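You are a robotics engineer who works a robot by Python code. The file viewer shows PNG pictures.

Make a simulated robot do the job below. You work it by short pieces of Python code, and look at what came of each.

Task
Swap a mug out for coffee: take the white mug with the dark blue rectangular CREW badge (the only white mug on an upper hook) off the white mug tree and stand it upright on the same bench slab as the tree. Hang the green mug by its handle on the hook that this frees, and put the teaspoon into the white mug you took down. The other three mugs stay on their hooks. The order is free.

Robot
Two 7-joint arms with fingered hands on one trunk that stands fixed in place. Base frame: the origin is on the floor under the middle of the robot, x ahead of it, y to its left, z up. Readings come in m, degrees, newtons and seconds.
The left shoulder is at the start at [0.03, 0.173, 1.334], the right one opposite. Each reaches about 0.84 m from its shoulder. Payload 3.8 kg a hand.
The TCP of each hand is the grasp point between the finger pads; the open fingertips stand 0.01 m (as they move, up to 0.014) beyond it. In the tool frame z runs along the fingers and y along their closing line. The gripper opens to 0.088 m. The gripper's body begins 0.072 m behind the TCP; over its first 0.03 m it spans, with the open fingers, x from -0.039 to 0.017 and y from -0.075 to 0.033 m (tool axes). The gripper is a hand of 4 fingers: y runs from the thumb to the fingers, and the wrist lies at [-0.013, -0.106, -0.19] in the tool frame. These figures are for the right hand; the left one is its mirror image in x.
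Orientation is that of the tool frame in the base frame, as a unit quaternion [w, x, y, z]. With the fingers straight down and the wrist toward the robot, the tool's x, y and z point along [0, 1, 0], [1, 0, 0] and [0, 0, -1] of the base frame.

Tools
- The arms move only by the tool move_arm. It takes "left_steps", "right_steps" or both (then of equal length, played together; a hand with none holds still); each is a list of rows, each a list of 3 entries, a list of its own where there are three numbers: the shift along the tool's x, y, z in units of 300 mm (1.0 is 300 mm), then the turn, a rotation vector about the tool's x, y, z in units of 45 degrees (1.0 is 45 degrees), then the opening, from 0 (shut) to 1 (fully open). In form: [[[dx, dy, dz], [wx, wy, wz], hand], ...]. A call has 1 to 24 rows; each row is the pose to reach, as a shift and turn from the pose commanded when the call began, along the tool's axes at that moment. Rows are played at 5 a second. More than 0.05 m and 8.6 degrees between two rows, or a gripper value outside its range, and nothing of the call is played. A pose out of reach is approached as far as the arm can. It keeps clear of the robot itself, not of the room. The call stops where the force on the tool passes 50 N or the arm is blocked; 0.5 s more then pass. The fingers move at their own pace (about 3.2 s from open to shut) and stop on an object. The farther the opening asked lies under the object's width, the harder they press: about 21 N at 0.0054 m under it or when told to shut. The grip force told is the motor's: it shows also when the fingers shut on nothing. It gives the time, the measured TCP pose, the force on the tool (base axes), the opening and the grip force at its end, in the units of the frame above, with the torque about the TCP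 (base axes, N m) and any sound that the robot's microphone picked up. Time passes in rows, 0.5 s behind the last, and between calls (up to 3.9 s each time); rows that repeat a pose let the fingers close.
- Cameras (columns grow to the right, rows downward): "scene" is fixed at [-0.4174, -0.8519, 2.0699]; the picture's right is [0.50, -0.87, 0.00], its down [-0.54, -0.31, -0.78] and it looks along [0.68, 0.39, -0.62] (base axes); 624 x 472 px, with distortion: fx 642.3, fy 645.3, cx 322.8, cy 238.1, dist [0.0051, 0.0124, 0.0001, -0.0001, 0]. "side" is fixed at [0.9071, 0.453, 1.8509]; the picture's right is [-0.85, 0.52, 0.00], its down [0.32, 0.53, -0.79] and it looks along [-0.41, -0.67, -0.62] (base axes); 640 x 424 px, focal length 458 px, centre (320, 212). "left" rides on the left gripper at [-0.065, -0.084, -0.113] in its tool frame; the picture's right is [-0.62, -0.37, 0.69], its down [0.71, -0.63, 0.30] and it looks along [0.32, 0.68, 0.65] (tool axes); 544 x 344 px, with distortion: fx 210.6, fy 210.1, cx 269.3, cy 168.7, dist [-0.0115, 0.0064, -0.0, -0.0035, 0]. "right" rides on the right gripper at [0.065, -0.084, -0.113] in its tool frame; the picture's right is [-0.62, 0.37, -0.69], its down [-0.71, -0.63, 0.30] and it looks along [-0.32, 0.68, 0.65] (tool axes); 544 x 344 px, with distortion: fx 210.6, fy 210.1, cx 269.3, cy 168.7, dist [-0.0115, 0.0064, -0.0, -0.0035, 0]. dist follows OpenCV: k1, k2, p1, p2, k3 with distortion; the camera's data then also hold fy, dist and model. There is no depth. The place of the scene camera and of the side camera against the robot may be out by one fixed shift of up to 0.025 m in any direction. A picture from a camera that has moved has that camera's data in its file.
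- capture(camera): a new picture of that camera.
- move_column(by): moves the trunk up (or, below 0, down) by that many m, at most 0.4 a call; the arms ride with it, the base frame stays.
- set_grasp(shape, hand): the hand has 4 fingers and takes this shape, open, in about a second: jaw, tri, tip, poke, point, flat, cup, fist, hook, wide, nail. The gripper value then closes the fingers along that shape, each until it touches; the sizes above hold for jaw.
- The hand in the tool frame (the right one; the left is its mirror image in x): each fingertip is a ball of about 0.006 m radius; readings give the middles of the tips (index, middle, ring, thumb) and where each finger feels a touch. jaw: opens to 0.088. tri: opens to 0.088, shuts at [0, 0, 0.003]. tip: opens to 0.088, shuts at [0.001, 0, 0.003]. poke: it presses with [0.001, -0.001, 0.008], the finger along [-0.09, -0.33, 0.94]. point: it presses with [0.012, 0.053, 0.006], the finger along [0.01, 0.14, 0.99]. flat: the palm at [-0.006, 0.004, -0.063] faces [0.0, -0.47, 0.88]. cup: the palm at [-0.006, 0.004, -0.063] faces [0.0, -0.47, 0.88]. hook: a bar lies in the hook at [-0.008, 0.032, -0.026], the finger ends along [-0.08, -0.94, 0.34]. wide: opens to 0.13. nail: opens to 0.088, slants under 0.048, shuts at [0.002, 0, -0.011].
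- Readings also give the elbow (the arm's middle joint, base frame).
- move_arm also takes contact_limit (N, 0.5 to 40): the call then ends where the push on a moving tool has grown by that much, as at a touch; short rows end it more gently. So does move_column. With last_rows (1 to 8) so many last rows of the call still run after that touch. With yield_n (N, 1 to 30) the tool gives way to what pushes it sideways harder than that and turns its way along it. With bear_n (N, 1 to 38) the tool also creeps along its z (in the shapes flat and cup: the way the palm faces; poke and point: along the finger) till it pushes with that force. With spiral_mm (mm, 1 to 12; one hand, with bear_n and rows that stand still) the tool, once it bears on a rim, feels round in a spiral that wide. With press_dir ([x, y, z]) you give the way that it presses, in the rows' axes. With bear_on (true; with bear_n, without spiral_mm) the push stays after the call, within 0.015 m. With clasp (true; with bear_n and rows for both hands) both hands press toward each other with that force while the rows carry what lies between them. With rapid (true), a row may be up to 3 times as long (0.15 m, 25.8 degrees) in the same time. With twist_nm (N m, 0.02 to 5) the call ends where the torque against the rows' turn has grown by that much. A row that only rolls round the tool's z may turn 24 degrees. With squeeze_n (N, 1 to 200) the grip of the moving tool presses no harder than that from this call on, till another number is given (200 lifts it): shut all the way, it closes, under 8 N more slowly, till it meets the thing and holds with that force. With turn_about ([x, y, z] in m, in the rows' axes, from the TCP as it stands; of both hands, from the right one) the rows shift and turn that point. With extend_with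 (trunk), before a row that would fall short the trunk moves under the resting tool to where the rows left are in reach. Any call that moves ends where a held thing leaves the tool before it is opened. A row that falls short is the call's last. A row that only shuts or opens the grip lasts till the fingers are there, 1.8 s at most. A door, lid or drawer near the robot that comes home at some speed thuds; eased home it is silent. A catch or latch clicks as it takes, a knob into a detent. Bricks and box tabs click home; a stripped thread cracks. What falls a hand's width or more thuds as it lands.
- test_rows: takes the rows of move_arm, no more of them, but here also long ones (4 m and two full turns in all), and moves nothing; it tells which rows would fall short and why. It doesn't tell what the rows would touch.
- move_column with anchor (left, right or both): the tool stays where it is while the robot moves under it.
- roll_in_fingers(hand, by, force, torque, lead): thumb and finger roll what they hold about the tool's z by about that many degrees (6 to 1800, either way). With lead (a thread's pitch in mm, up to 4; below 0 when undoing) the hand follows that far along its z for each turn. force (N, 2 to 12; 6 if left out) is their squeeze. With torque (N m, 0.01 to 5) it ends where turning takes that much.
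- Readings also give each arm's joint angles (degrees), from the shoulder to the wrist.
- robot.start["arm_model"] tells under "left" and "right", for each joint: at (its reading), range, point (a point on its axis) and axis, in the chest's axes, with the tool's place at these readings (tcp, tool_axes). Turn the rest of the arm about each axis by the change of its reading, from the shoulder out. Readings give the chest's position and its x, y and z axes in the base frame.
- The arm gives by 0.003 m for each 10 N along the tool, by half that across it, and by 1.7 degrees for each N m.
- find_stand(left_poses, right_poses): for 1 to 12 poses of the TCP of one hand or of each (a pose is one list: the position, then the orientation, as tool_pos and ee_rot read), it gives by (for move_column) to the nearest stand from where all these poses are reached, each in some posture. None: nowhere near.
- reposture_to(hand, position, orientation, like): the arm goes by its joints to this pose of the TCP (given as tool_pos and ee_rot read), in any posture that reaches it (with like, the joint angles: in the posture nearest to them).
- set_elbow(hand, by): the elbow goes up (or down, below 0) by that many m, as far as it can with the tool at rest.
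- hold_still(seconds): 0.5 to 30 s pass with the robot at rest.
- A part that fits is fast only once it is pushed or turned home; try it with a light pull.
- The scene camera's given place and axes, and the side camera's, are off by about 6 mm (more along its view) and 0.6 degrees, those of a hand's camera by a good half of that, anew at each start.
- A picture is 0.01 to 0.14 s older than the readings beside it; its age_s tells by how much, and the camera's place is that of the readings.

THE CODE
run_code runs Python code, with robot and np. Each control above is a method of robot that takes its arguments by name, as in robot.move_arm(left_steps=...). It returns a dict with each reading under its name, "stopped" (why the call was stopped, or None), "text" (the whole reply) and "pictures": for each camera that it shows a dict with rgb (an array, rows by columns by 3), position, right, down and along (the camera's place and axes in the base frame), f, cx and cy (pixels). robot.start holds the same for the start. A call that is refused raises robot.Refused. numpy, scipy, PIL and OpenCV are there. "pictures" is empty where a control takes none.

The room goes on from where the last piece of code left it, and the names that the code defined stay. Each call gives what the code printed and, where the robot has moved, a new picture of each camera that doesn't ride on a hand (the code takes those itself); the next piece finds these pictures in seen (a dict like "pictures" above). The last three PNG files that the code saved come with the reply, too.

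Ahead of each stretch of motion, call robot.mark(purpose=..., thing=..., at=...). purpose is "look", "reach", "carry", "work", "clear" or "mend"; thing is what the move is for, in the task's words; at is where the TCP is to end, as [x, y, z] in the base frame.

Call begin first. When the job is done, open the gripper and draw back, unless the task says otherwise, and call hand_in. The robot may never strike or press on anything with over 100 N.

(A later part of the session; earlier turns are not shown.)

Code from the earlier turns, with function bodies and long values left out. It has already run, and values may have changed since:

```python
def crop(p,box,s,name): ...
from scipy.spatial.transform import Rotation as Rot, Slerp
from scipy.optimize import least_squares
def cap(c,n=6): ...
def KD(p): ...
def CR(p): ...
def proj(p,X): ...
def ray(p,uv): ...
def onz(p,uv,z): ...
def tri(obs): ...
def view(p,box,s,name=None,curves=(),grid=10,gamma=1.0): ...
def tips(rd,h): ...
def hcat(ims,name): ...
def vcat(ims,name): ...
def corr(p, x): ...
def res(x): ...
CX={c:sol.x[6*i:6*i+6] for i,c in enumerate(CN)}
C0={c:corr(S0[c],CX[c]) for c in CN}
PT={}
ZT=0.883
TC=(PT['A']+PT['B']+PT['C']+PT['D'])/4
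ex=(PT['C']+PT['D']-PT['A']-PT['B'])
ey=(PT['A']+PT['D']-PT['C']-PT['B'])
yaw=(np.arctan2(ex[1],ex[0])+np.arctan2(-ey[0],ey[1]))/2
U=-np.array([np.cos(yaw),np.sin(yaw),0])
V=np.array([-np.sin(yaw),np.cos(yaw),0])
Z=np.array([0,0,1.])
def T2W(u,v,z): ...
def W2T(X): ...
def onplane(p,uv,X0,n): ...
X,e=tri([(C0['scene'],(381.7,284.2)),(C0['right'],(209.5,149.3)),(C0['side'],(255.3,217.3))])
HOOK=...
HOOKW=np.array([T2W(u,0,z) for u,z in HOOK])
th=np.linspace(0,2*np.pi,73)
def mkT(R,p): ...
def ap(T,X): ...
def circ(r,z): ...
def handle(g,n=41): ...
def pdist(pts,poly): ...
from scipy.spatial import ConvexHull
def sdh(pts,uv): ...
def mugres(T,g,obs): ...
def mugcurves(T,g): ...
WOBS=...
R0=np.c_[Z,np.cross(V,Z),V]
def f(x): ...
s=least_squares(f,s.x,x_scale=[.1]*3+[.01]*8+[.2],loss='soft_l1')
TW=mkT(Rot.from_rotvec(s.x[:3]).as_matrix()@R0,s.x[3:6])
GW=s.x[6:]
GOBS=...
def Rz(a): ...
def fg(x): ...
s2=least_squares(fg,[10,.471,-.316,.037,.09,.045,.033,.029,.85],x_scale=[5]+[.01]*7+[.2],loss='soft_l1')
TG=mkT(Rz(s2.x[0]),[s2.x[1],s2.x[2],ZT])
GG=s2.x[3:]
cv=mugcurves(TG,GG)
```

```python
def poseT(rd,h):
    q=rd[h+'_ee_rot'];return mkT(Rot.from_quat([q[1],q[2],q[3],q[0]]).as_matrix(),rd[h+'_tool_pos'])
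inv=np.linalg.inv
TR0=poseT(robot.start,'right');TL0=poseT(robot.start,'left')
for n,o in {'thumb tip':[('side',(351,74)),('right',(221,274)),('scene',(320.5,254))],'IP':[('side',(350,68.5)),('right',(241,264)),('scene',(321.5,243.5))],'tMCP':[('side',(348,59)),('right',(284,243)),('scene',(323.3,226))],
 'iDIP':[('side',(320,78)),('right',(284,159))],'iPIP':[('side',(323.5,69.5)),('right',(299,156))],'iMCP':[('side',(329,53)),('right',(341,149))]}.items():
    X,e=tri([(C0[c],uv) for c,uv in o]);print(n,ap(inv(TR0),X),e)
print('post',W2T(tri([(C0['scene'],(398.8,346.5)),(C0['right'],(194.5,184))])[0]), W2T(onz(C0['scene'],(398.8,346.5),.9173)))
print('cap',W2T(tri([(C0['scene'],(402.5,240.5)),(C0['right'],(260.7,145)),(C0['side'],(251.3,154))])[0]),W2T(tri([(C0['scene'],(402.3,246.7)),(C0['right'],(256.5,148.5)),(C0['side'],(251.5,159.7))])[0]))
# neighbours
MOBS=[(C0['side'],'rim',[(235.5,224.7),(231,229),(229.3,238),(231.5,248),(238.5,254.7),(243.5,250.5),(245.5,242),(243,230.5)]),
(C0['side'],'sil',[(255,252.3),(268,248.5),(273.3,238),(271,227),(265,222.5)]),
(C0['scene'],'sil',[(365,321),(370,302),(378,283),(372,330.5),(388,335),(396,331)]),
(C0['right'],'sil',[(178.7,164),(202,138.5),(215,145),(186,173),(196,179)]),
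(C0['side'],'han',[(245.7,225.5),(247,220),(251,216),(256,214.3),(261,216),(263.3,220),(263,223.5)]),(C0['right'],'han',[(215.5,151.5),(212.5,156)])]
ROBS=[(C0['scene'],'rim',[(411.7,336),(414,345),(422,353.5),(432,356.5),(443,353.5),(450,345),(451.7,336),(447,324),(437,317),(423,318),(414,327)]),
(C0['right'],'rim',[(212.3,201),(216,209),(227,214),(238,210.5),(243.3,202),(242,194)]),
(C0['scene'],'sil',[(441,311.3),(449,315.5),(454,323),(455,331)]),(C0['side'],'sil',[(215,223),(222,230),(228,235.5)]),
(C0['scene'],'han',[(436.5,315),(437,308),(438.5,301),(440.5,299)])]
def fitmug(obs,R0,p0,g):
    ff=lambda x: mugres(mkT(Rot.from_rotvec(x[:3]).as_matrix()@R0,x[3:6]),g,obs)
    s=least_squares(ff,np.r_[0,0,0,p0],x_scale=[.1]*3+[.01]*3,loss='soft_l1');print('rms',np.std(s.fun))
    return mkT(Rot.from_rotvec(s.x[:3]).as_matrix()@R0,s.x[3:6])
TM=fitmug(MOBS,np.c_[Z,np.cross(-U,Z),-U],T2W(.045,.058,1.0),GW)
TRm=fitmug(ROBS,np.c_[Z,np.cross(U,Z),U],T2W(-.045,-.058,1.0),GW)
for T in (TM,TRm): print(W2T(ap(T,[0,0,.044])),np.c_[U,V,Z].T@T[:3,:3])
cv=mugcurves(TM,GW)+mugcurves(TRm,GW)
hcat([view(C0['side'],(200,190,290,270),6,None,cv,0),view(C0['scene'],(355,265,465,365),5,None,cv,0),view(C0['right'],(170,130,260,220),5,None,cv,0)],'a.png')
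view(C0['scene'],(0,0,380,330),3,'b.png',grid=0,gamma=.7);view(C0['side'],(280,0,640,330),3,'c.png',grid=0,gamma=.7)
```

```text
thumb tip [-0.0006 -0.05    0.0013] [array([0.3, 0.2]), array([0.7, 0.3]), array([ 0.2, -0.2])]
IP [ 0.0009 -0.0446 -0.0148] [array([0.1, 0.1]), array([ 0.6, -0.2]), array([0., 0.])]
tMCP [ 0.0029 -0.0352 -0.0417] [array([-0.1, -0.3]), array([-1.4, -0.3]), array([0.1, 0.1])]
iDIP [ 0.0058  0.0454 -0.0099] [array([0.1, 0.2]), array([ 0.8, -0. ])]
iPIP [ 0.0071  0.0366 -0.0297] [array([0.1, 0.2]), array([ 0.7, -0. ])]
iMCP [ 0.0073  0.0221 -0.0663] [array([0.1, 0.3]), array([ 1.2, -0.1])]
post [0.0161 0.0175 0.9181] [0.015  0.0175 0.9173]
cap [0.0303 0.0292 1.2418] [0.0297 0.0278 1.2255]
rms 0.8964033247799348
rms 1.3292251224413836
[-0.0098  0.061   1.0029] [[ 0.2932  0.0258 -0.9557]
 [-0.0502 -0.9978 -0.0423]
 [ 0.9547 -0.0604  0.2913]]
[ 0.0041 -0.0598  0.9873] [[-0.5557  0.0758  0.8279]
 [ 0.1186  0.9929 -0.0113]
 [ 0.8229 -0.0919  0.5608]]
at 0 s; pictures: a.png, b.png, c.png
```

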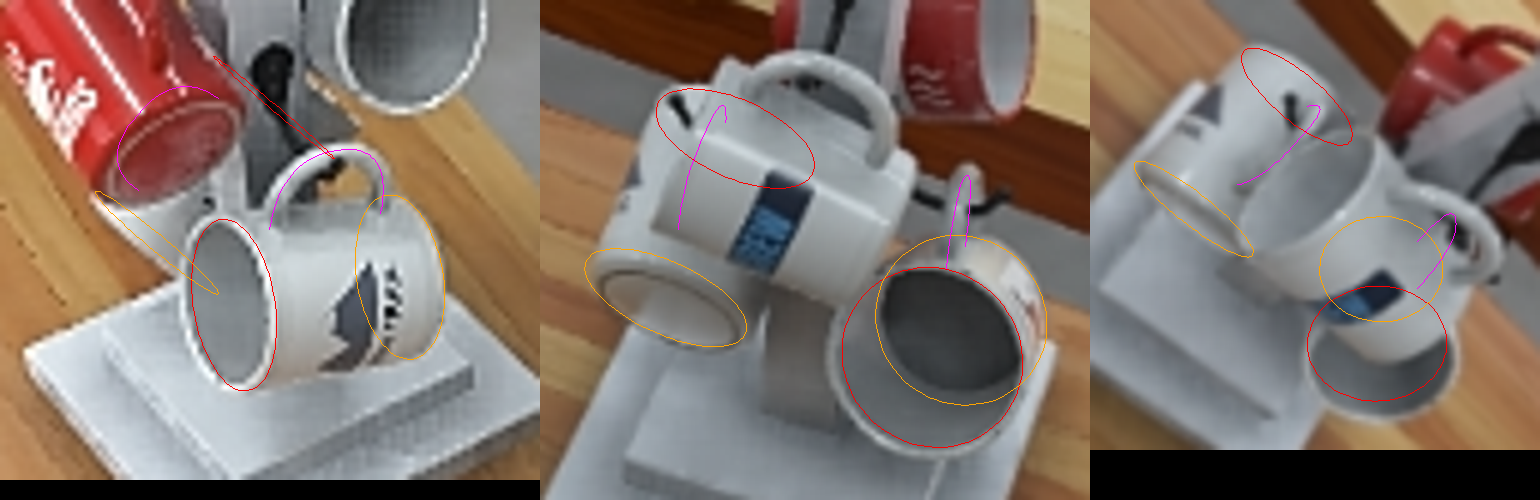

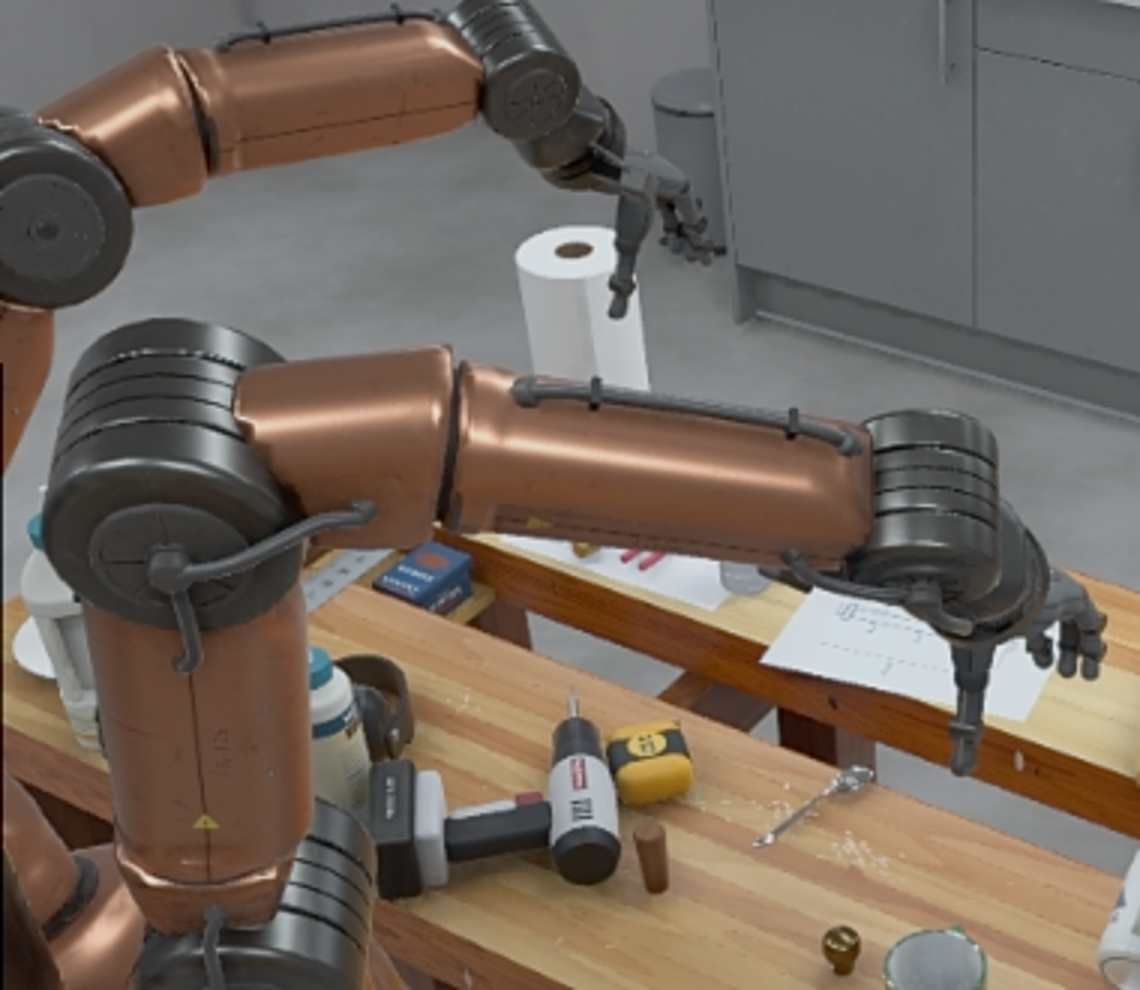

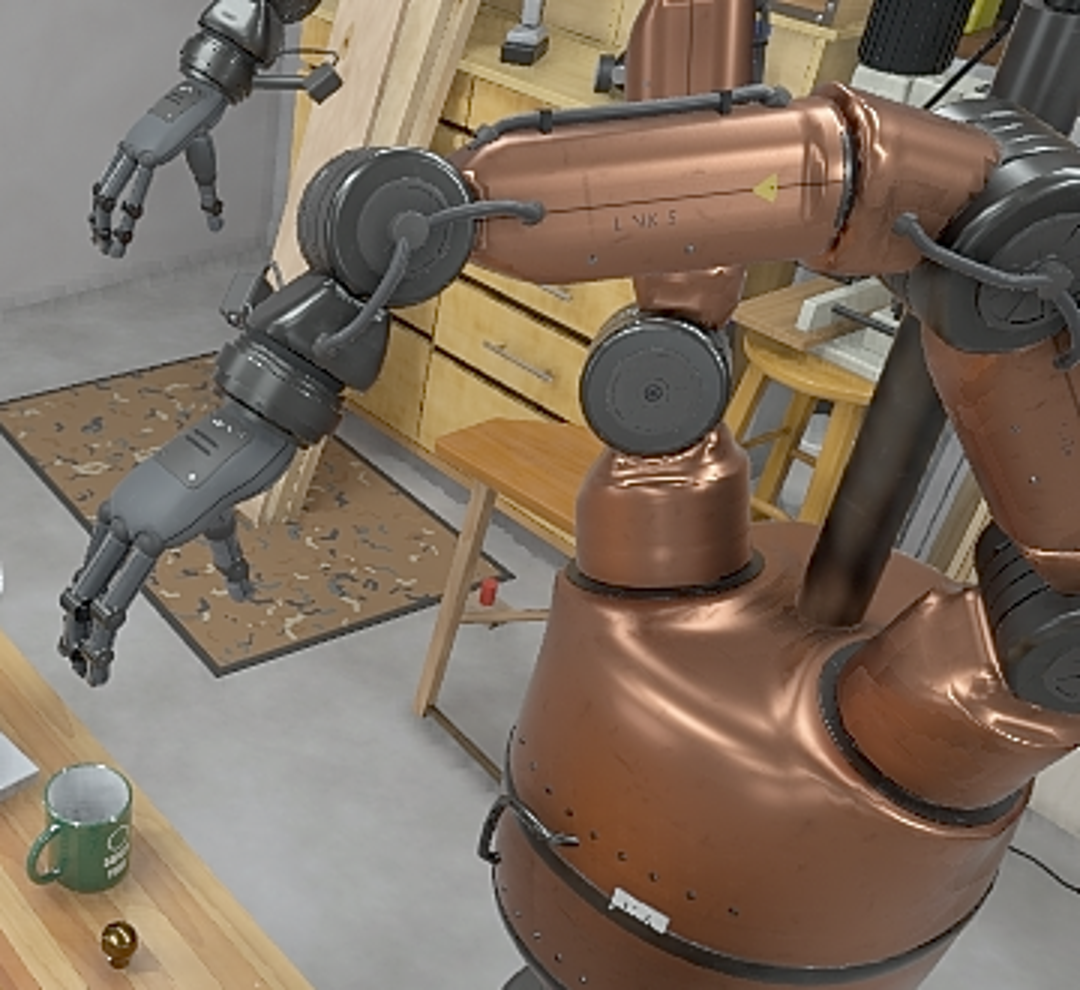

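```python
AM=robot.start['arm_model']['right']
AT=np.radians(AM['at']);AP=np.array(AM['point']);AX=np.array(AM['axis']);AX/=np.linalg.norm(AX,axis=1)[:,None];RG=np.array(AM['range'])
T0c=mkT(np.array(AM['tool_axes']).T,AM['tcp'])
def chestT(rd): return mkT(np.array(rd['chest axes']).T,rd['chest position'])
CH=chestT(robot.start)
def fk(q,ch=None):
    T=(CH if ch is None else ch).copy();pts=[];axs=[]
    for i in range(7):
        pts.append(ap(T,AP[i]));axs.append(T[:3,:3]@AX[i])
        R=Rot.from_rotvec(AX[i]*(np.radians(q[i])-AT[i])).as_matrix();T=T@mkT(R,AP[i]-R@AP[i])
    return T@T0c,np.array(pts),np.array(axs)
def ik(Tt,q,ch=None,it=30):
    q=np.array(q,float)
    for k in range(it):
        T,p,a=fk(q,ch);e=np.r_[Tt[:3,3]-T[:3,3],.3*Rot.from_matrix(Tt[:3,:3]@T[:3,:3].T).as_rotvec()]
        if np.linalg.norm(e)<1e-4:break
        J=np.r_[np.cross(a,T[:3,3]-p).T,.3*a.T]
        dq=J.T@np.linalg.solve(J@J.T+1e-4*np.eye(6),e);q=np.clip(q+np.degrees(np.clip(dq,-.2,.2)),RG[:,0],RG[:,1])
    return q,np.linalg.norm(e)
def lerpT(A,B,t):
    w=Rot.from_matrix(B[:3,:3]@A[:3,:3].T).as_rotvec()
    return mkT(Rot.from_rotvec(w*t).as_matrix()@A[:3,:3],A[:3,3]*(1-t)+B[:3,3]*t)
def dT(A,B): return np.linalg.norm(A[:3,3]-B[:3,3]),np.degrees(Rot.from_matrix(B[:3,:3]@A[:3,:3].T).magnitude())
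def Rx(a): return Rot.from_euler('x',a,degrees=True).as_matrix()
def Ry(a): return Rot.from_euler('y',a,degrees=True).as_matrix()
def tr(T,d): T=T.copy();T[:3,3]+=d;return T
def grasp(g,psi,d,tilt,xo=0.007):
    # tool pose in the mug frame: fingers inside, thumb outside at angle psi from the handle
    n=Rz(psi)@[1,0,0];y=-n;z=np.array([0,0,-1.]);x=np.cross(y,z)
    R=np.c_[x,y,z]@Rx(-tilt)
    return mkT(R,n*(g[0]-.0035)+x*xo+np.array([0,0,g[1]-d]))
def rows(Tc,Ts,op):
    out=[];op=np.broadcast_to(op,(len(Ts),))
    for T,o in zip(Ts,op):
        D=inv(Tc)@T;out.append([list(map(float,D[:3,3]/.3)),list(map(float,Rot.from_matrix(D[:3,:3]).as_rotvec(degrees=True)/45)),float(o)])
    return out
def simpath(q,Ts,ch=None,pr=True):
    T=fk(q,ch)[0];Q=[]
    for B in Ts:
        n=int(max(dT(T,B)[0]/.03,dT(T,B)[1]/6))+1
        for t in np.linspace(0,1,n+1)[1:]: q,e=ik(lerpT(T,B,t),q,ch)
        T=B;_,p,_=fk(q,ch);Q.append(q)
        if pr: print(np.round(q),round(e,4),'tcp',B[:3,3].round(3),'elb',p[3].round(2),'wr',p[5].round(3))
    return Q
q0=np.array(robot.start['right_joint angles'])
for psi in (-60,-90,-120):
    G=grasp(GW,psi,.038,13);Tg=TW@G;Tp=tr(Tg,TW[:3,2]*.075)
    print(psi,dT(TR0,Tp),Tg[:3,:3]@[0,.602,.8]);simpath(q0,[Tp,Tg])
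    print(robot.test_rows(right_steps=rows(TR0,[Tp,Tg],.4))['text'])
```

```text
-60 (np.float64(0.30936424445285926), np.float64(80.2065854690714)) [ 0.7317 -0.382  -0.5667]
[  7.  35. -29. 126.  -2. -43. -97.] 0.0 tcp [ 0.464 -0.451  1.139] elb [ 0.24 -0.3   1.55] wr [ 0.326 -0.344  1.268]
[ 19.  39. -26. 113. -15. -38. -90.] 0.0 tcp [ 0.476 -0.522  1.116] elb [ 0.24 -0.34  1.52] wr [ 0.338 -0.415  1.246]
every row is in reach
right fingertips at the last pose, as now bent (base frame): [[0.511, -0.498, 1.091], [0.52, -0.501, 1.102], [0.526, -0.501, 1.115], [0.437, -0.547, 1.136]]
-90 (np.float64(0.3239065581210202), np.float64(75.0362343685204)) [ 0.8566 -0.4772 -0.2023]
[ -7.  63. -50. 128.   6. -81. -52.] 0.0 tcp [ 0.462 -0.446  1.121] elb [ 0.33 -0.21  1.46] wr [ 0.294 -0.322  1.183]
[  3.  66. -52. 115.  -0. -78. -48.] 0.0 tcp [ 0.474 -0.516  1.098] elb [ 0.33 -0.25  1.42] wr [ 0.306 -0.393  1.16 ]
every row is in reach
right fingertips at the last pose, as now bent (base frame): [[0.519, -0.498, 1.096], [0.521, -0.503, 1.109], [0.521, -0.504, 1.123], [0.427, -0.536, 1.095]]
-120 (np.float64(0.34188627080451867), np.float64(79.76078259851134)) [ 0.7791 -0.6069  0.1646]
[ -4.  78. -42. 117.  34. -99. -33.] 0.0 tcp [ 0.469 -0.439  1.105] elb [ 0.35 -0.19  1.37] wr [ 0.309 -0.292  1.095]
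[  5.  81. -46. 105.  28. -94. -31.] 0.0 tcp [ 0.481 -0.51   1.082] elb [ 0.35 -0.23  1.34] wr [ 0.321 -0.362  1.073]
every row is in reach
right fingertips at the last pose, as now bent (base frame): [[0.523, -0.5, 1.103], [0.518, -0.505, 1.115], [0.511, -0.507, 1.127], [0.439, -0.521, 1.056]]
at 0 s; pictures: scene, side
```

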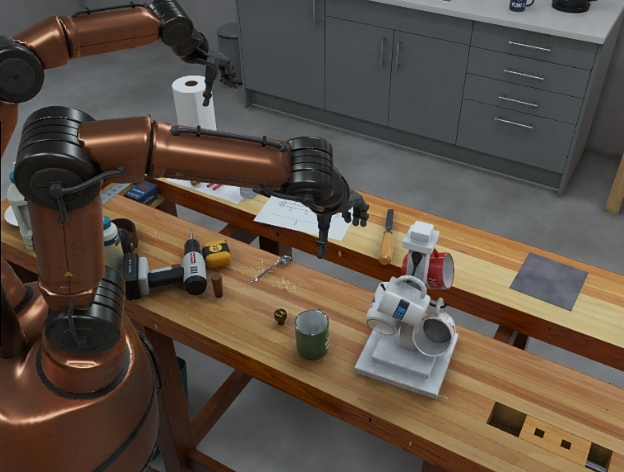

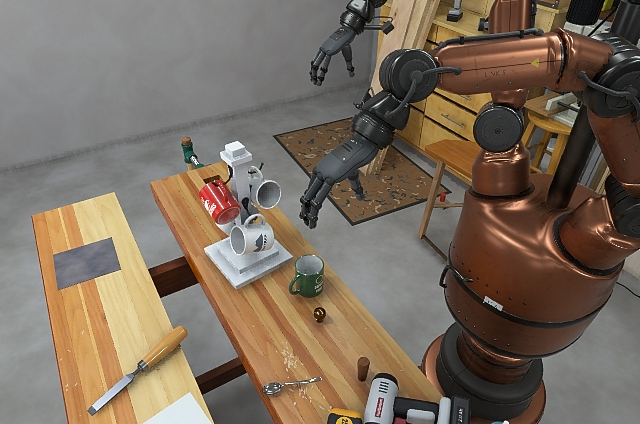

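```python
LAST=robot.start; CMD=TR0.copy(); LOG=[]
def bez(Ts,t):
    Ts=list(Ts)
    while len(Ts)>1: Ts=[lerpT(a,b,t) for a,b in zip(Ts[:-1],Ts[1:])]
    return Ts[0]
def dense(*segs,n=60):
    out=[]
    for s in segs: out+=[bez(s,t) for t in np.linspace(0,1,n)[(1 if out else 0):]]
    return out
def timed(D,v=.035,w=7.,ease=(2,2)):
    # rows along the dense path; v (m/row) and w (deg/row) may be arrays
    v=np.broadcast_to(v,(len(D),));w=np.broadcast_to(w,(len(D),))
    c=np.r_[0,np.cumsum([max(dT(a,b)[0]/v[i],dT(a,b)[1]/w[i])+1e-9 for i,(a,b) in enumerate(zip(D[:-1],D[1:]))])]
    n=1
    while True:
        k=np.arange(n);sp=np.minimum(1,np.minimum((k+1)/(ease[0]+1),(n-k)/(ease[1]+1)))
        if sp.sum()>=c[-1]:break
        n+=1
    s=np.cumsum(sp)/sp.sum()*c[-1];out=[]
    for x in np.interp(s,c,np.arange(len(D))):
        i=min(int(x),len(D)-2);out.append(lerpT(D[i],D[i+1],x-i))
    return out
def show(r):
    print('\n'.join(l for l in r['text'].split('\n') if not l.startswith('left_') and not l.startswith('chest axes')))
def go(Ts,op,**kw):
    global LAST,CMD,CH
    r=robot.move_arm(right_steps=rows(CMD,Ts,op),**kw);LAST=r;LOG.append(r);CH=chestT(r)
    Tm=poseT(r,'right');print('err to aim',(Tm[:3,3]-Ts[-1][:3,3]).round(4),round(dT(Tm,Ts[-1])[1],2),'stopped',r['stopped'])
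    CMD=Ts[-1].copy() if not r['stopped'] else Tm
    show(r);return r
GWg=grasp(GW,-90,.038,13);TgW=TW@GWg;TpW=tr(TgW,TW[:3,2]*.068)
Ts=timed(dense([CMD,tr(TpW,TW[:3,2]*.07+U*.03),TpW]))
print(len(Ts));print(robot.test_rows(right_steps=rows(CMD,Ts,.35))['text'])
robot.mark(purpose='reach',thing='white CREW mug',at=list(map(float,TgW[:3,3])))
r=go(Ts,np.interp(np.arange(len(Ts)),[0,len(Ts)-3],[.94,.33]))
def caps(names=('scene','side','right'),n=5): return {c:corr(cap(c,n),CX[c]) for c in names}
C1=caps()
cv=mugcurves(TW,GW)+[(HOOKW,'lime')]+[([t],'red') for t in tips(r,'right')]
view(C1['right'],(100,40,420,330),4,'a.png',cv,gamma=.7,grid=20)
hcat([view(C1['side'],(235,150,345,245),7,None,cv,gamma=.7),view(C1['scene'],(310,240,440,340),6,None,cv,gamma=.7)],'b.png')
```

```text
14
every row is in reach
right fingertips at the last pose, as now bent (base frame): [[0.508, -0.434, 1.116], [0.51, -0.439, 1.129], [0.51, -0.44, 1.144], [0.416, -0.472, 1.116]]
err to aim [-0.      0.0003 -0.0012] 0.36 stopped None
time_s: 3.4
right_tool_pos: [0.4631, -0.452, 1.1176]
right_ee_rot: [0.502, 0.464, 0.659, -0.312]
right_force: [0.6, -0.9, -1.3]
right_torque: [-0.02, 0.03, -0.01]
right_grip_width: 0.031
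right_grip_force: 0.0
right_shape: jaw
right_fingertips: [[0.005, 0.0215, 0.0027], [-0.0089, 0.0211, 0.0028], [-0.0226, 0.0212, 0.0004], [-0.0003, -0.0209, 0.0016]]
right_joint angles: [7.3, 52.6, -33.5, 126.5, 1.0, -81.6, -68.2]
right_elbow: [0.2974, -0.2839, 1.4765]
right joints allow a turn about the tool's z of: [360.0, -360.0]
trunk travel left (down, up): [-0.341, 0.249]
chest position: [0.0008, -0.0003, 1.3338]
at 3 s; pictures: scene, side, a.png, b.png
```

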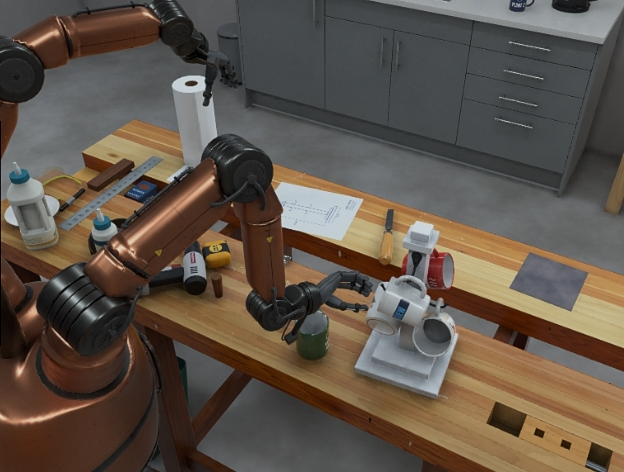

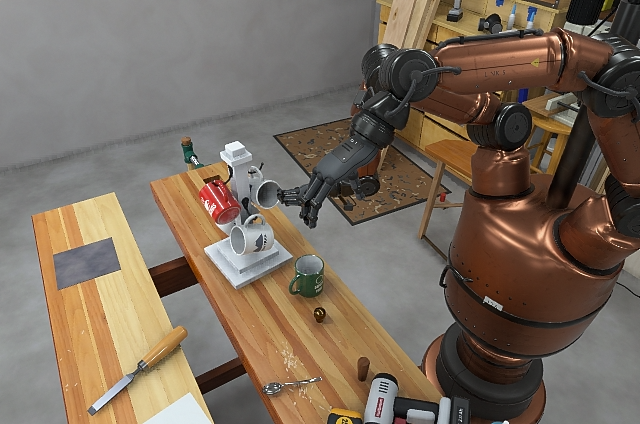

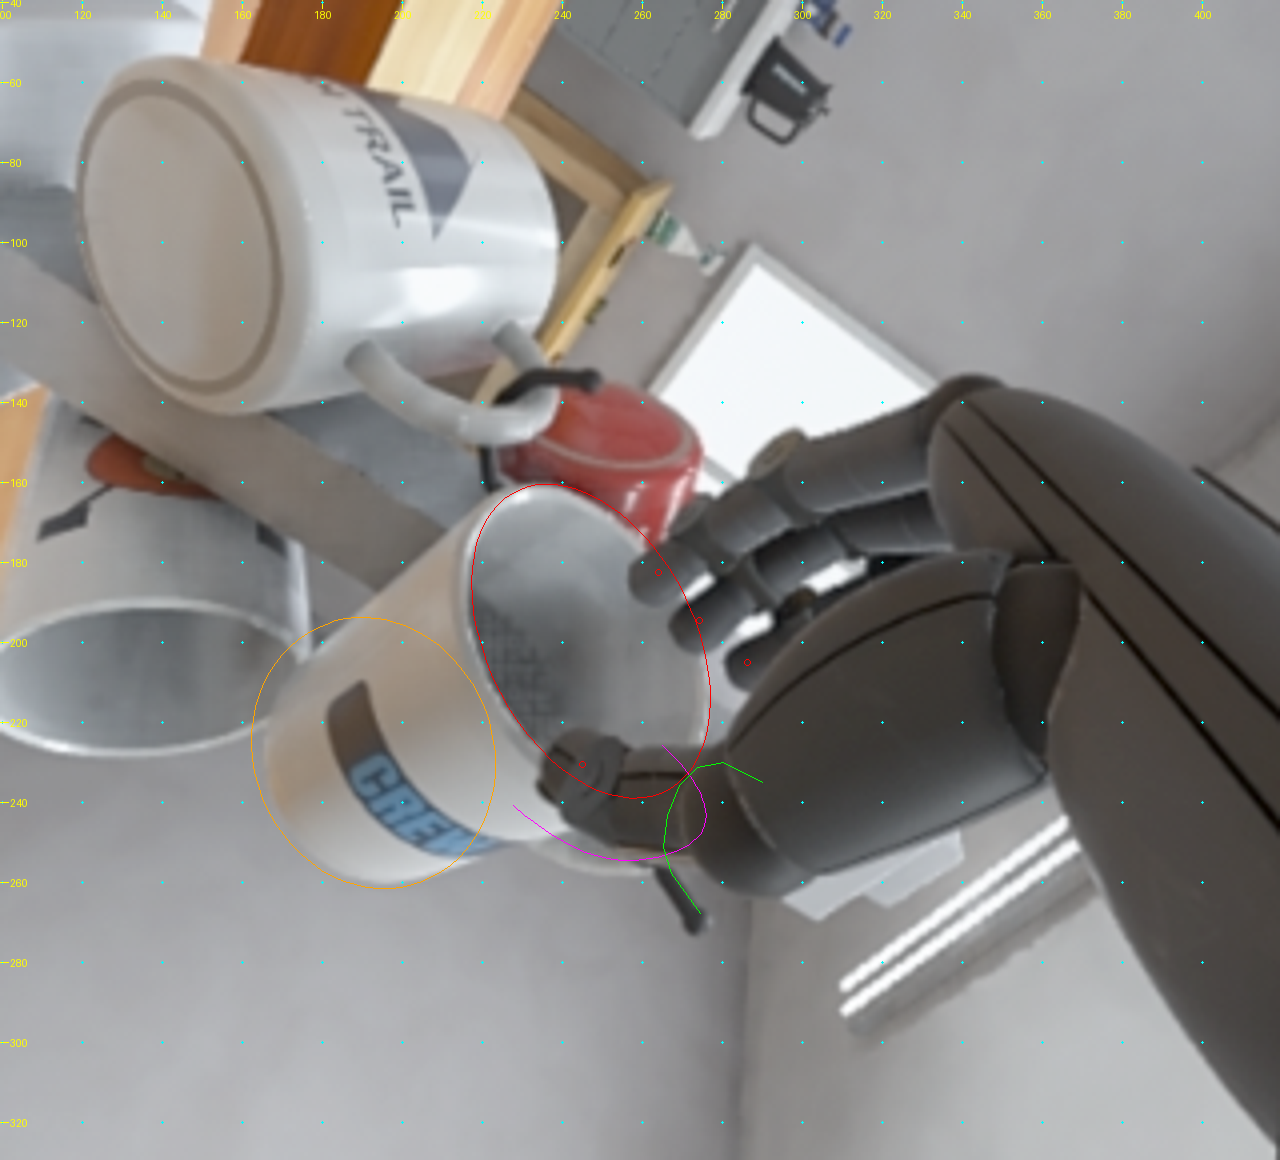

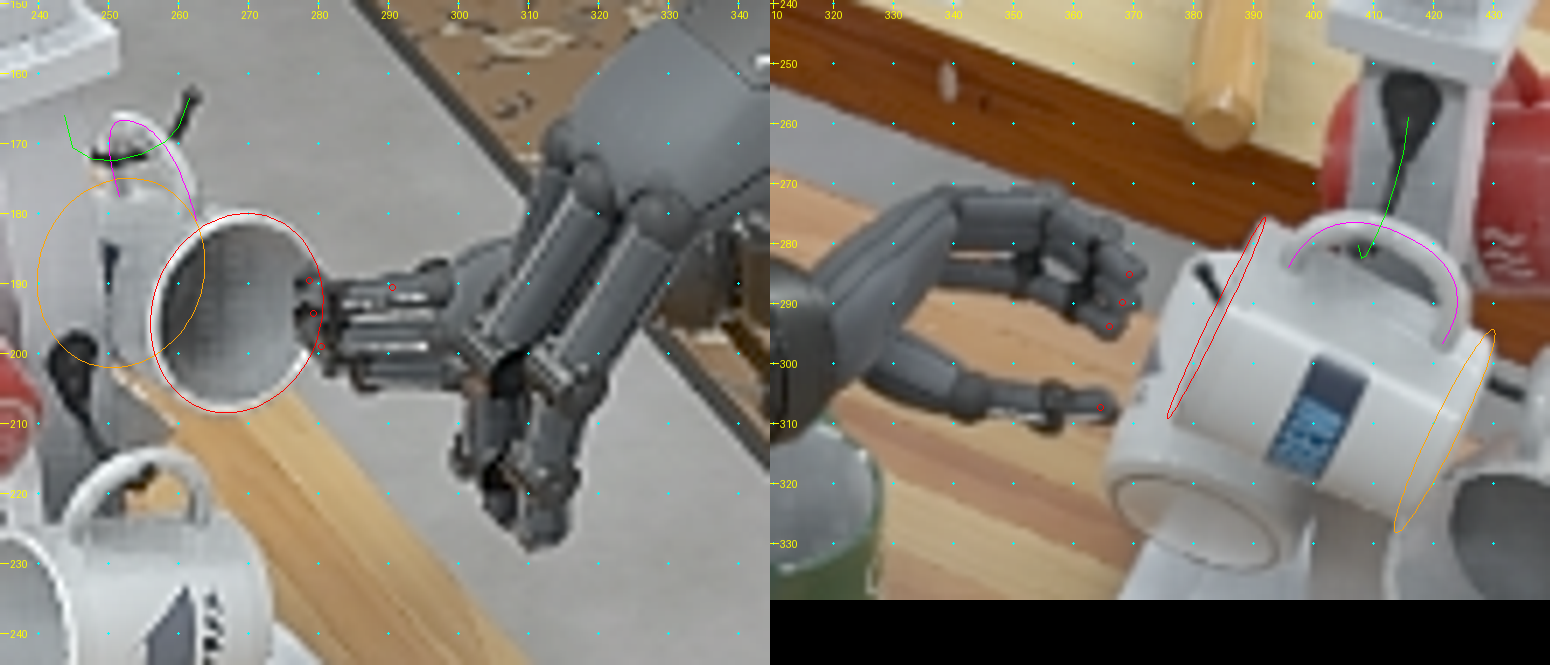

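```python
T1=poseT(LAST,'right')
for n,uv,x in [('itip',(262.7,184.5),.005),('iDIP',(273.5,173),.0055),('iPIP',(295,158),.0065),('iMCP',(341,145),.0075)]:
    print(n,ap(inv(T1),onplane(C1['right'],uv,ap(T1,[x,0,0]),T1[:3,0])))
for n,uv,x in [('ttip',(364.7,307.3),0),('IP',(356.5,307.3),0),('tMCP',(342,305.5),0.002),('tbase',(326,297.5),.003),('rtip',(369,285),-.0226),('rDIP',(365,280),-.023),('rPIP',(356,275),-.025),('rMCP',(339,274.5),-.028),('web',(329,291.5),.0)]:
    print(n,ap(inv(T1),onplane(C1['scene'],uv,ap(T1,[x,0,0]),T1[:3,0])))
hcat([view(C1['right'],(205,120,260,170),12,None,grid=5,gamma=.7),view(C1['right'],(228,230,288,280),12,None,grid=5,gamma=.7)],'a.png')
view(C1['right'],(155,150,290,275),9,'b.png',grid=5,gamma=.8)
X,e=tri([(C0['side'],(262,163)),(C0['scene'],(407.5,281)),(C0['right'],(243,176.5)),(C1['right'],(273,269.5))]);print(W2T(X),e)
X,e=tri([(C0['scene'],(381.7,284.2)),(C0['right'],(209.5,149.3)),(C0['side'],(255.3,217.3)),(C1['right'],(247,134.3))]);print(W2T(X),e)
```

```text
itip [0.005  0.0194 0.003 ]
iDIP [ 0.0055  0.0297 -0.0043]
iPIP [ 0.0065  0.0374 -0.0245]
iMCP [ 0.0075  0.0266 -0.0651]
ttip [ 0.     -0.0205  0.0018]
IP [ 0.     -0.0272 -0.0153]
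tMCP [ 0.002  -0.0324 -0.0451]
tbase [ 0.003  -0.0236 -0.0802]
rtip [-0.0226  0.0216 -0.0006]
rDIP [-0.023   0.0315 -0.0105]
rPIP [-0.025   0.0355 -0.0314]
rMCP [-0.028   0.0191 -0.0676]
web [-0.     -0.0082 -0.0768]
[0.075  0.0011 1.1818] [array([0. , 0.7]), array([-0.5, -0.4]), array([0.8, 1.7]), array([ 1.9, -1.4])]
[-0.0005  0.0736  1.0794] [array([0.1, 0.3]), array([0.2, 0. ]), array([0.1, 0.1]), array([ 0.8, -0.2])]
at 3 s; pictures: a.png, b.png
```

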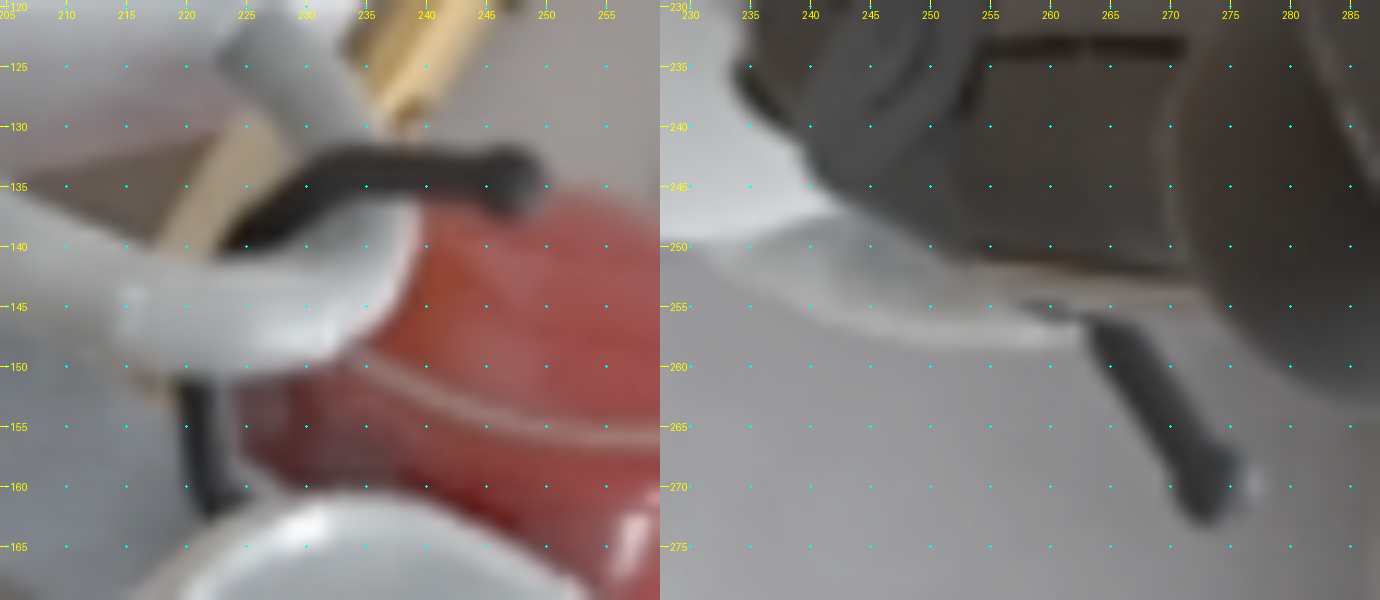

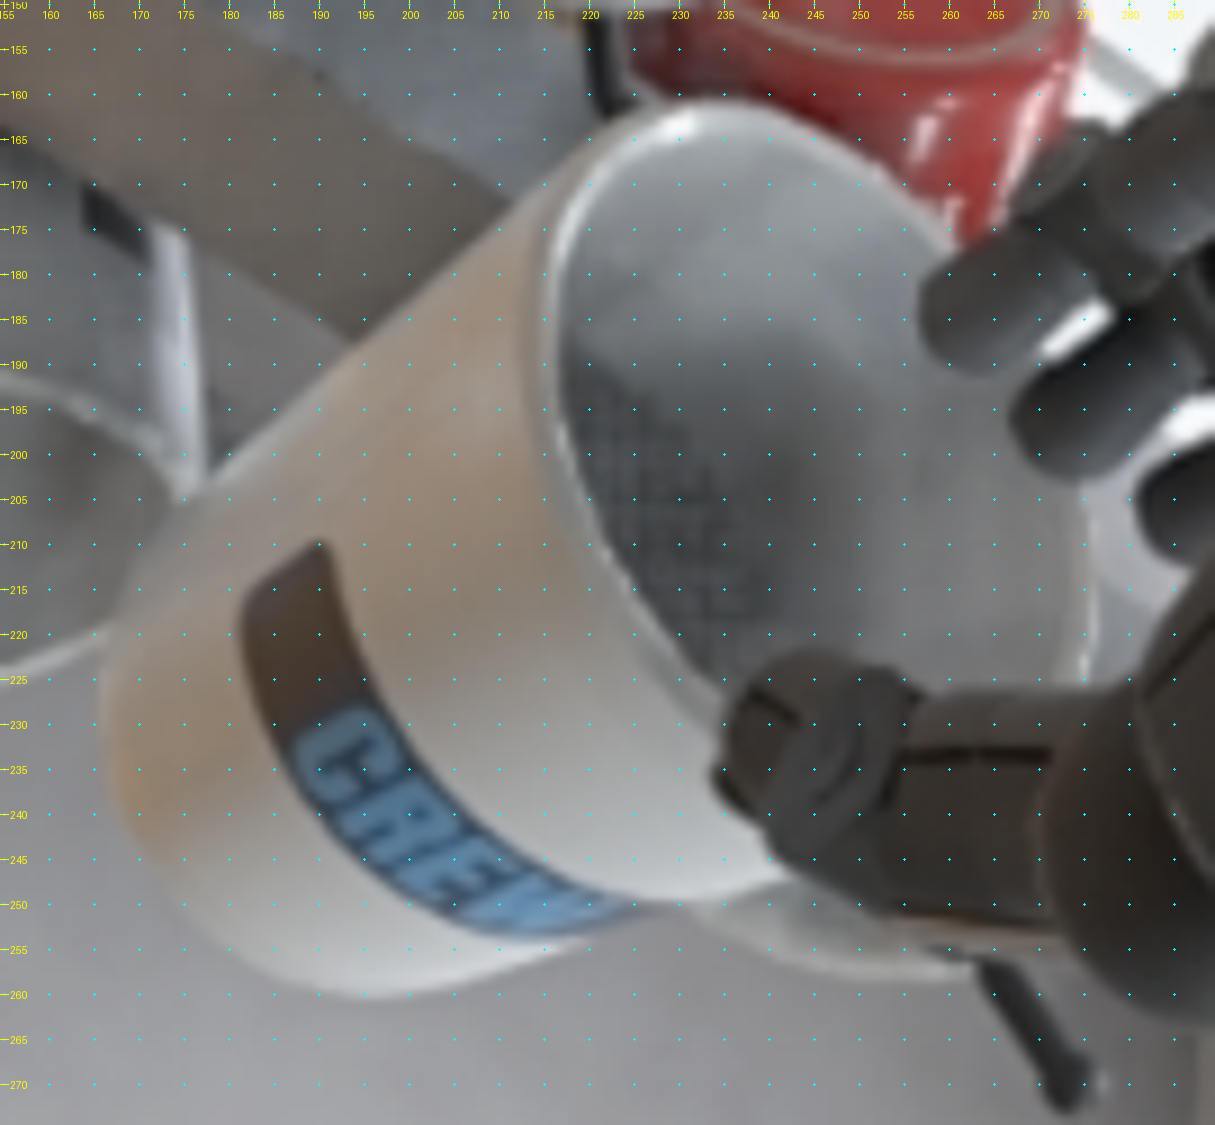

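```python
WOBS2=WOBS+[(C1['right'],'rim',[(214,185),(216,173),(222.5,163.3),(234,160.3),(245,163),(255,169.5),(276.5,212),(276.3,224),(216.5,203),(223,218),(231,229)]),
(C1['right'],'sil',[(210,173),(195,187),(180,200.7),(165.7,224),(167.5,239),(175,251),(186,258.3),(197,260.3),(210,257.5),(222,253)]),
(C1['right'],'han',[(240,249),(250,252.3),(260,253.2)])]
def f(x): return np.r_[mugres(mkT(Rot.from_rotvec(x[:3]).as_matrix()@R0,x[3:6]),x[6:],WOBS2),(x[-1]-1)*2]
s=least_squares(f,s.x,x_scale=[.1]*3+[.01]*8+[.2],loss='soft_l1')
TW=mkT(Rot.from_rotvec(s.x[:3]).as_matrix()@R0,s.x[3:6]);GW=s.x[6:]
print(GW,np.std(s.fun));print('centre',W2T(ap(TW,[0,0,GW[1]/2])),'axes in tree',np.c_[U,V,Z].T@TW[:3,:3]);print(W2T(ap(TW,handle(GW,11)))[4:8])
for uv in [(273,269.5),(265,257.5)]: print(W2T(onplane(C1['right'],uv,TC,V)))
for uv in [(247,134.3),(232.5,133.8),(225,139.5),(221,151),(222,160.5)]: print('low',W2T(onplane(C1['right'],uv,TC,U))+[0,0,.1025])
HOOK=np.array([(0.0195,1.195),(0.021,1.180),(0.028,1.1722),(0.040,1.1662),(0.056,1.1652),(0.067,1.1690),(0.0745,1.182)])
HOOKW=np.array([T2W(u,0.0005,z) for u,z in HOOK])
HP=np.concatenate([np.linspace(a,b,8)[:-1] for a,b in zip(HOOKW[:-1],HOOKW[1:])]+[HOOKW[-1:]]);HR=np.r_[np.full(len(HP)-1,.0023),.0032]
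def sdbox(X,c,h):
    d=np.abs(W2T(X)-c)-h;return np.linalg.norm(np.maximum(d,0),axis=-1)+np.minimum(d.max(-1),0)
def sdcyl(Xm,g):
    d=np.c_[np.hypot(Xm[:,0],Xm[:,1])-g[0],np.abs(Xm[:,2]-g[1]/2)-g[1]/2];return np.linalg.norm(np.maximum(d,0),axis=-1)+np.minimum(d.max(-1),0)
def clear(T,g,rh=.005):
    Xm=ap(inv(T),HP);h=handle(g,25)
    body=ap(T,np.concatenate([circ(g[0],z)[::2] for z in np.linspace(0,g[1],7)]));hw=ap(T,h)
    post=lambda X:np.minimum(sdbox(X,[0,0,1.07],[.0178,.0178,.17]),sdbox(X,[0,0,1.2335],[.03,.03,.0085]))
    return np.array([(pdist(Xm,h)-HR-rh).min(),(sdcyl(Xm,g)-HR).min(),post(body).min(),post(hw).min()-rh])
def hang(g,u,v,z,tilt,roll,yaw=0,pm=None):
    # mug pose with its point pm (in the handle's opening) at tree coords u,v,z; rim to +V
    R=np.c_[Z,-U,V]@Ry(tilt)
    R=Rot.from_rotvec(Z*np.radians(yaw)).as_matrix()@Rot.from_rotvec(V*np.radians(roll)).as_matrix()@R
    if pm is None: pm=np.array([g[0]+(g[3]-.005)/2,0,g[2]])
    return mkT(R,T2W(u,v,z)-R@pm)
print('now',clear(TW,GW),'opening centre',W2T(ap(TW,[GW[0]+(GW[3]-.005)/2,0,GW[2]])))
print(np.c_[U,V,Z].T@hang(GW,.06,0,1.17,17,20)[:3,:3])
for roll in (0,15,25,35):
    o=[]
    for u in (.052,.058,.064,.07,.076,.082,.09,.1):
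        b=max(((clear(hang(GW,u,v,z,17,roll),GW)[:2].min(),v,z) for v in (-.003,0,.003) for z in np.arange(1.155,1.195,.001)))
        o.append('%.3f:c%.1f v%.0f z%.3f'%(u,b[0]*1e3,b[1]*1e3,b[2]))
    print(roll,o)
```

```text
[0.0393 0.0879 0.0453 0.0336 0.0292 0.8414] 0.7622915440891288
centre [0.0563 0.0086 1.1027] axes in tree [[-0.0321 -0.9976  0.0612]
 [-0.2739  0.0677  0.9594]
 [ 0.9612 -0.0141  0.2754]]
[[ 0.0534 -0.0201  1.1687]
 [ 0.054  -0.01    1.1731]
 [ 0.0547  0.0008  1.1747]
 [ 0.0553  0.0095  1.1727]]
[ 0.0767 -0.      1.1805]
[ 0.0691 -0.      1.1683]
low [-0.      0.0731  1.1814]
low [-0.      0.0632  1.1679]
low [-0.      0.0515  1.1641]
low [0.     0.0351 1.1669]
low [-0.      0.0242  1.1738]
now [ 0.002   0.0207 -0.0017  0.0307] opening centre [ 0.0546 -0.0048  1.1546]
[[-0.3271 -0.9397 -0.1   ]
 [-0.2924  0.      0.9563]
 [ 0.8986 -0.342   0.2747]]
0 ['0.052:c11.6 v0 z1.165', '0.058:c9.2 v0 z1.168', '0.064:c6.0 v0 z1.172', '0.070:c4.7 v-3 z1.174', '0.076:c5.5 v3 z1.177', '0.082:c7.4 v3 z1.177', '0.090:c11.4 v-3 z1.174', '0.100:c18.8 v-3 z1.171']
15 ['0.052:c10.8 v3 z1.166', '0.058:c11.6 v-3 z1.165', '0.064:c9.0 v-3 z1.170', '0.070:c7.1 v0 z1.175', '0.076:c7.0 v3 z1.179', '0.082:c8.5 v3 z1.181', '0.090:c12.7 v3 z1.182', '0.100:c19.3 v3 z1.183']
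25 ['0.052:c9.6 v3 z1.166', '0.058:c10.9 v3 z1.167', '0.064:c10.8 v0 z1.168', '0.070:c8.2 v3 z1.176', '0.076:c7.9 v0 z1.179', '0.082:c9.8 v3 z1.184', '0.090:c14.2 v3 z1.187', '0.100:c21.5 v3 z1.189']
35 ['0.052:c7.8 v3 z1.167', '0.058:c9.3 v3 z1.167', '0.064:c11.1 v3 z1.169', '0.070:c9.5 v-3 z1.173', '0.076:c9.4 v3 z1.182', '0.082:c11.9 v3 z1.187', '0.090:c16.0 v3 z1.191', '0.100:c22.6 v3 z1.194']
at 3 s; pictures: none, as the robot has not moved
```

```python
HOOK[-1]=(0.0753,1.1815);HOOK[-2]=(0.067,1.1685)
HOOKW=np.array([T2W(u,0.0005,z) for u,z in HOOK]);HP=np.concatenate([np.linspace(a,b,8)[:-1] for a,b in zip(HOOKW[:-1],HOOKW[1:])]+[HOOKW[-1:]])
GWg=grasp(GW,-90,.045,10,.008);TgW=tr(TW@GWg,[0,0,.001])
Ts=timed(dense([CMD,TgW]),v=.016,ease=(1,2))
robot.mark(purpose='reach',thing='white CREW mug',at=list(map(float,TgW[:3,3])))
r=go(Ts+[TgW],[.33]*(len(Ts)-2)+[.29,.24,0])
C2=caps()
cv=mugcurves(TW,GW)+[(HOOKW,'lime')]+[([t],'red') for t in tips(r,'right')]
view(C2['right'],(120,60,420,344),4,'a.png',cv,gamma=.7,grid=20)
hcat([view(C2['side'],(235,150,315,230),9,None,cv,gamma=.7),view(C2['scene'],(350,250,440,340),8,None,cv,gamma=.7)],'b.png')
```

```text
err to aim [-0.0007 -0.0016  0.0008] 0.43 stopped None
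time_s: 7.6
right_tool_pos: [0.4742, -0.5256, 1.097]
right_ee_rot: [0.5, 0.463, 0.652, -0.332]
right_force: [0.0, 0.2, 0.2]
right_torque: [0.02, 0.03, 0.0]
right_grip_width: 0.0013
right_grip_force: 14.6
right_shape: jaw
right_fingertips: [[0.0079, 0.0046, 0.0032], [-0.0091, 0.0038, 0.0017], [-0.0229, 0.0075, 0.0], [0.0013, -0.0087, 0.0034]]
right_touch: [[0.0077, 0.0026, 0.0032], [-0.0107, -0.0011, 0.0024], [-0.0258, 0.0043, -0.0004], [0.0, -0.0054, 0.0036]]
right_joint angles: [14.3, 56.7, -36.3, 114.1, -3.5, -75.6, -65.2]
right_elbow: [0.3044, -0.3094, 1.4482]
right joints allow a turn about the tool's z of: [360.0, -360.0]
trunk travel left (down, up): [-0.341, 0.249]
chest position: [0.0011, -0.0006, 1.3338]
at 8 s; pictures: scene, side, a.png, b.png
```

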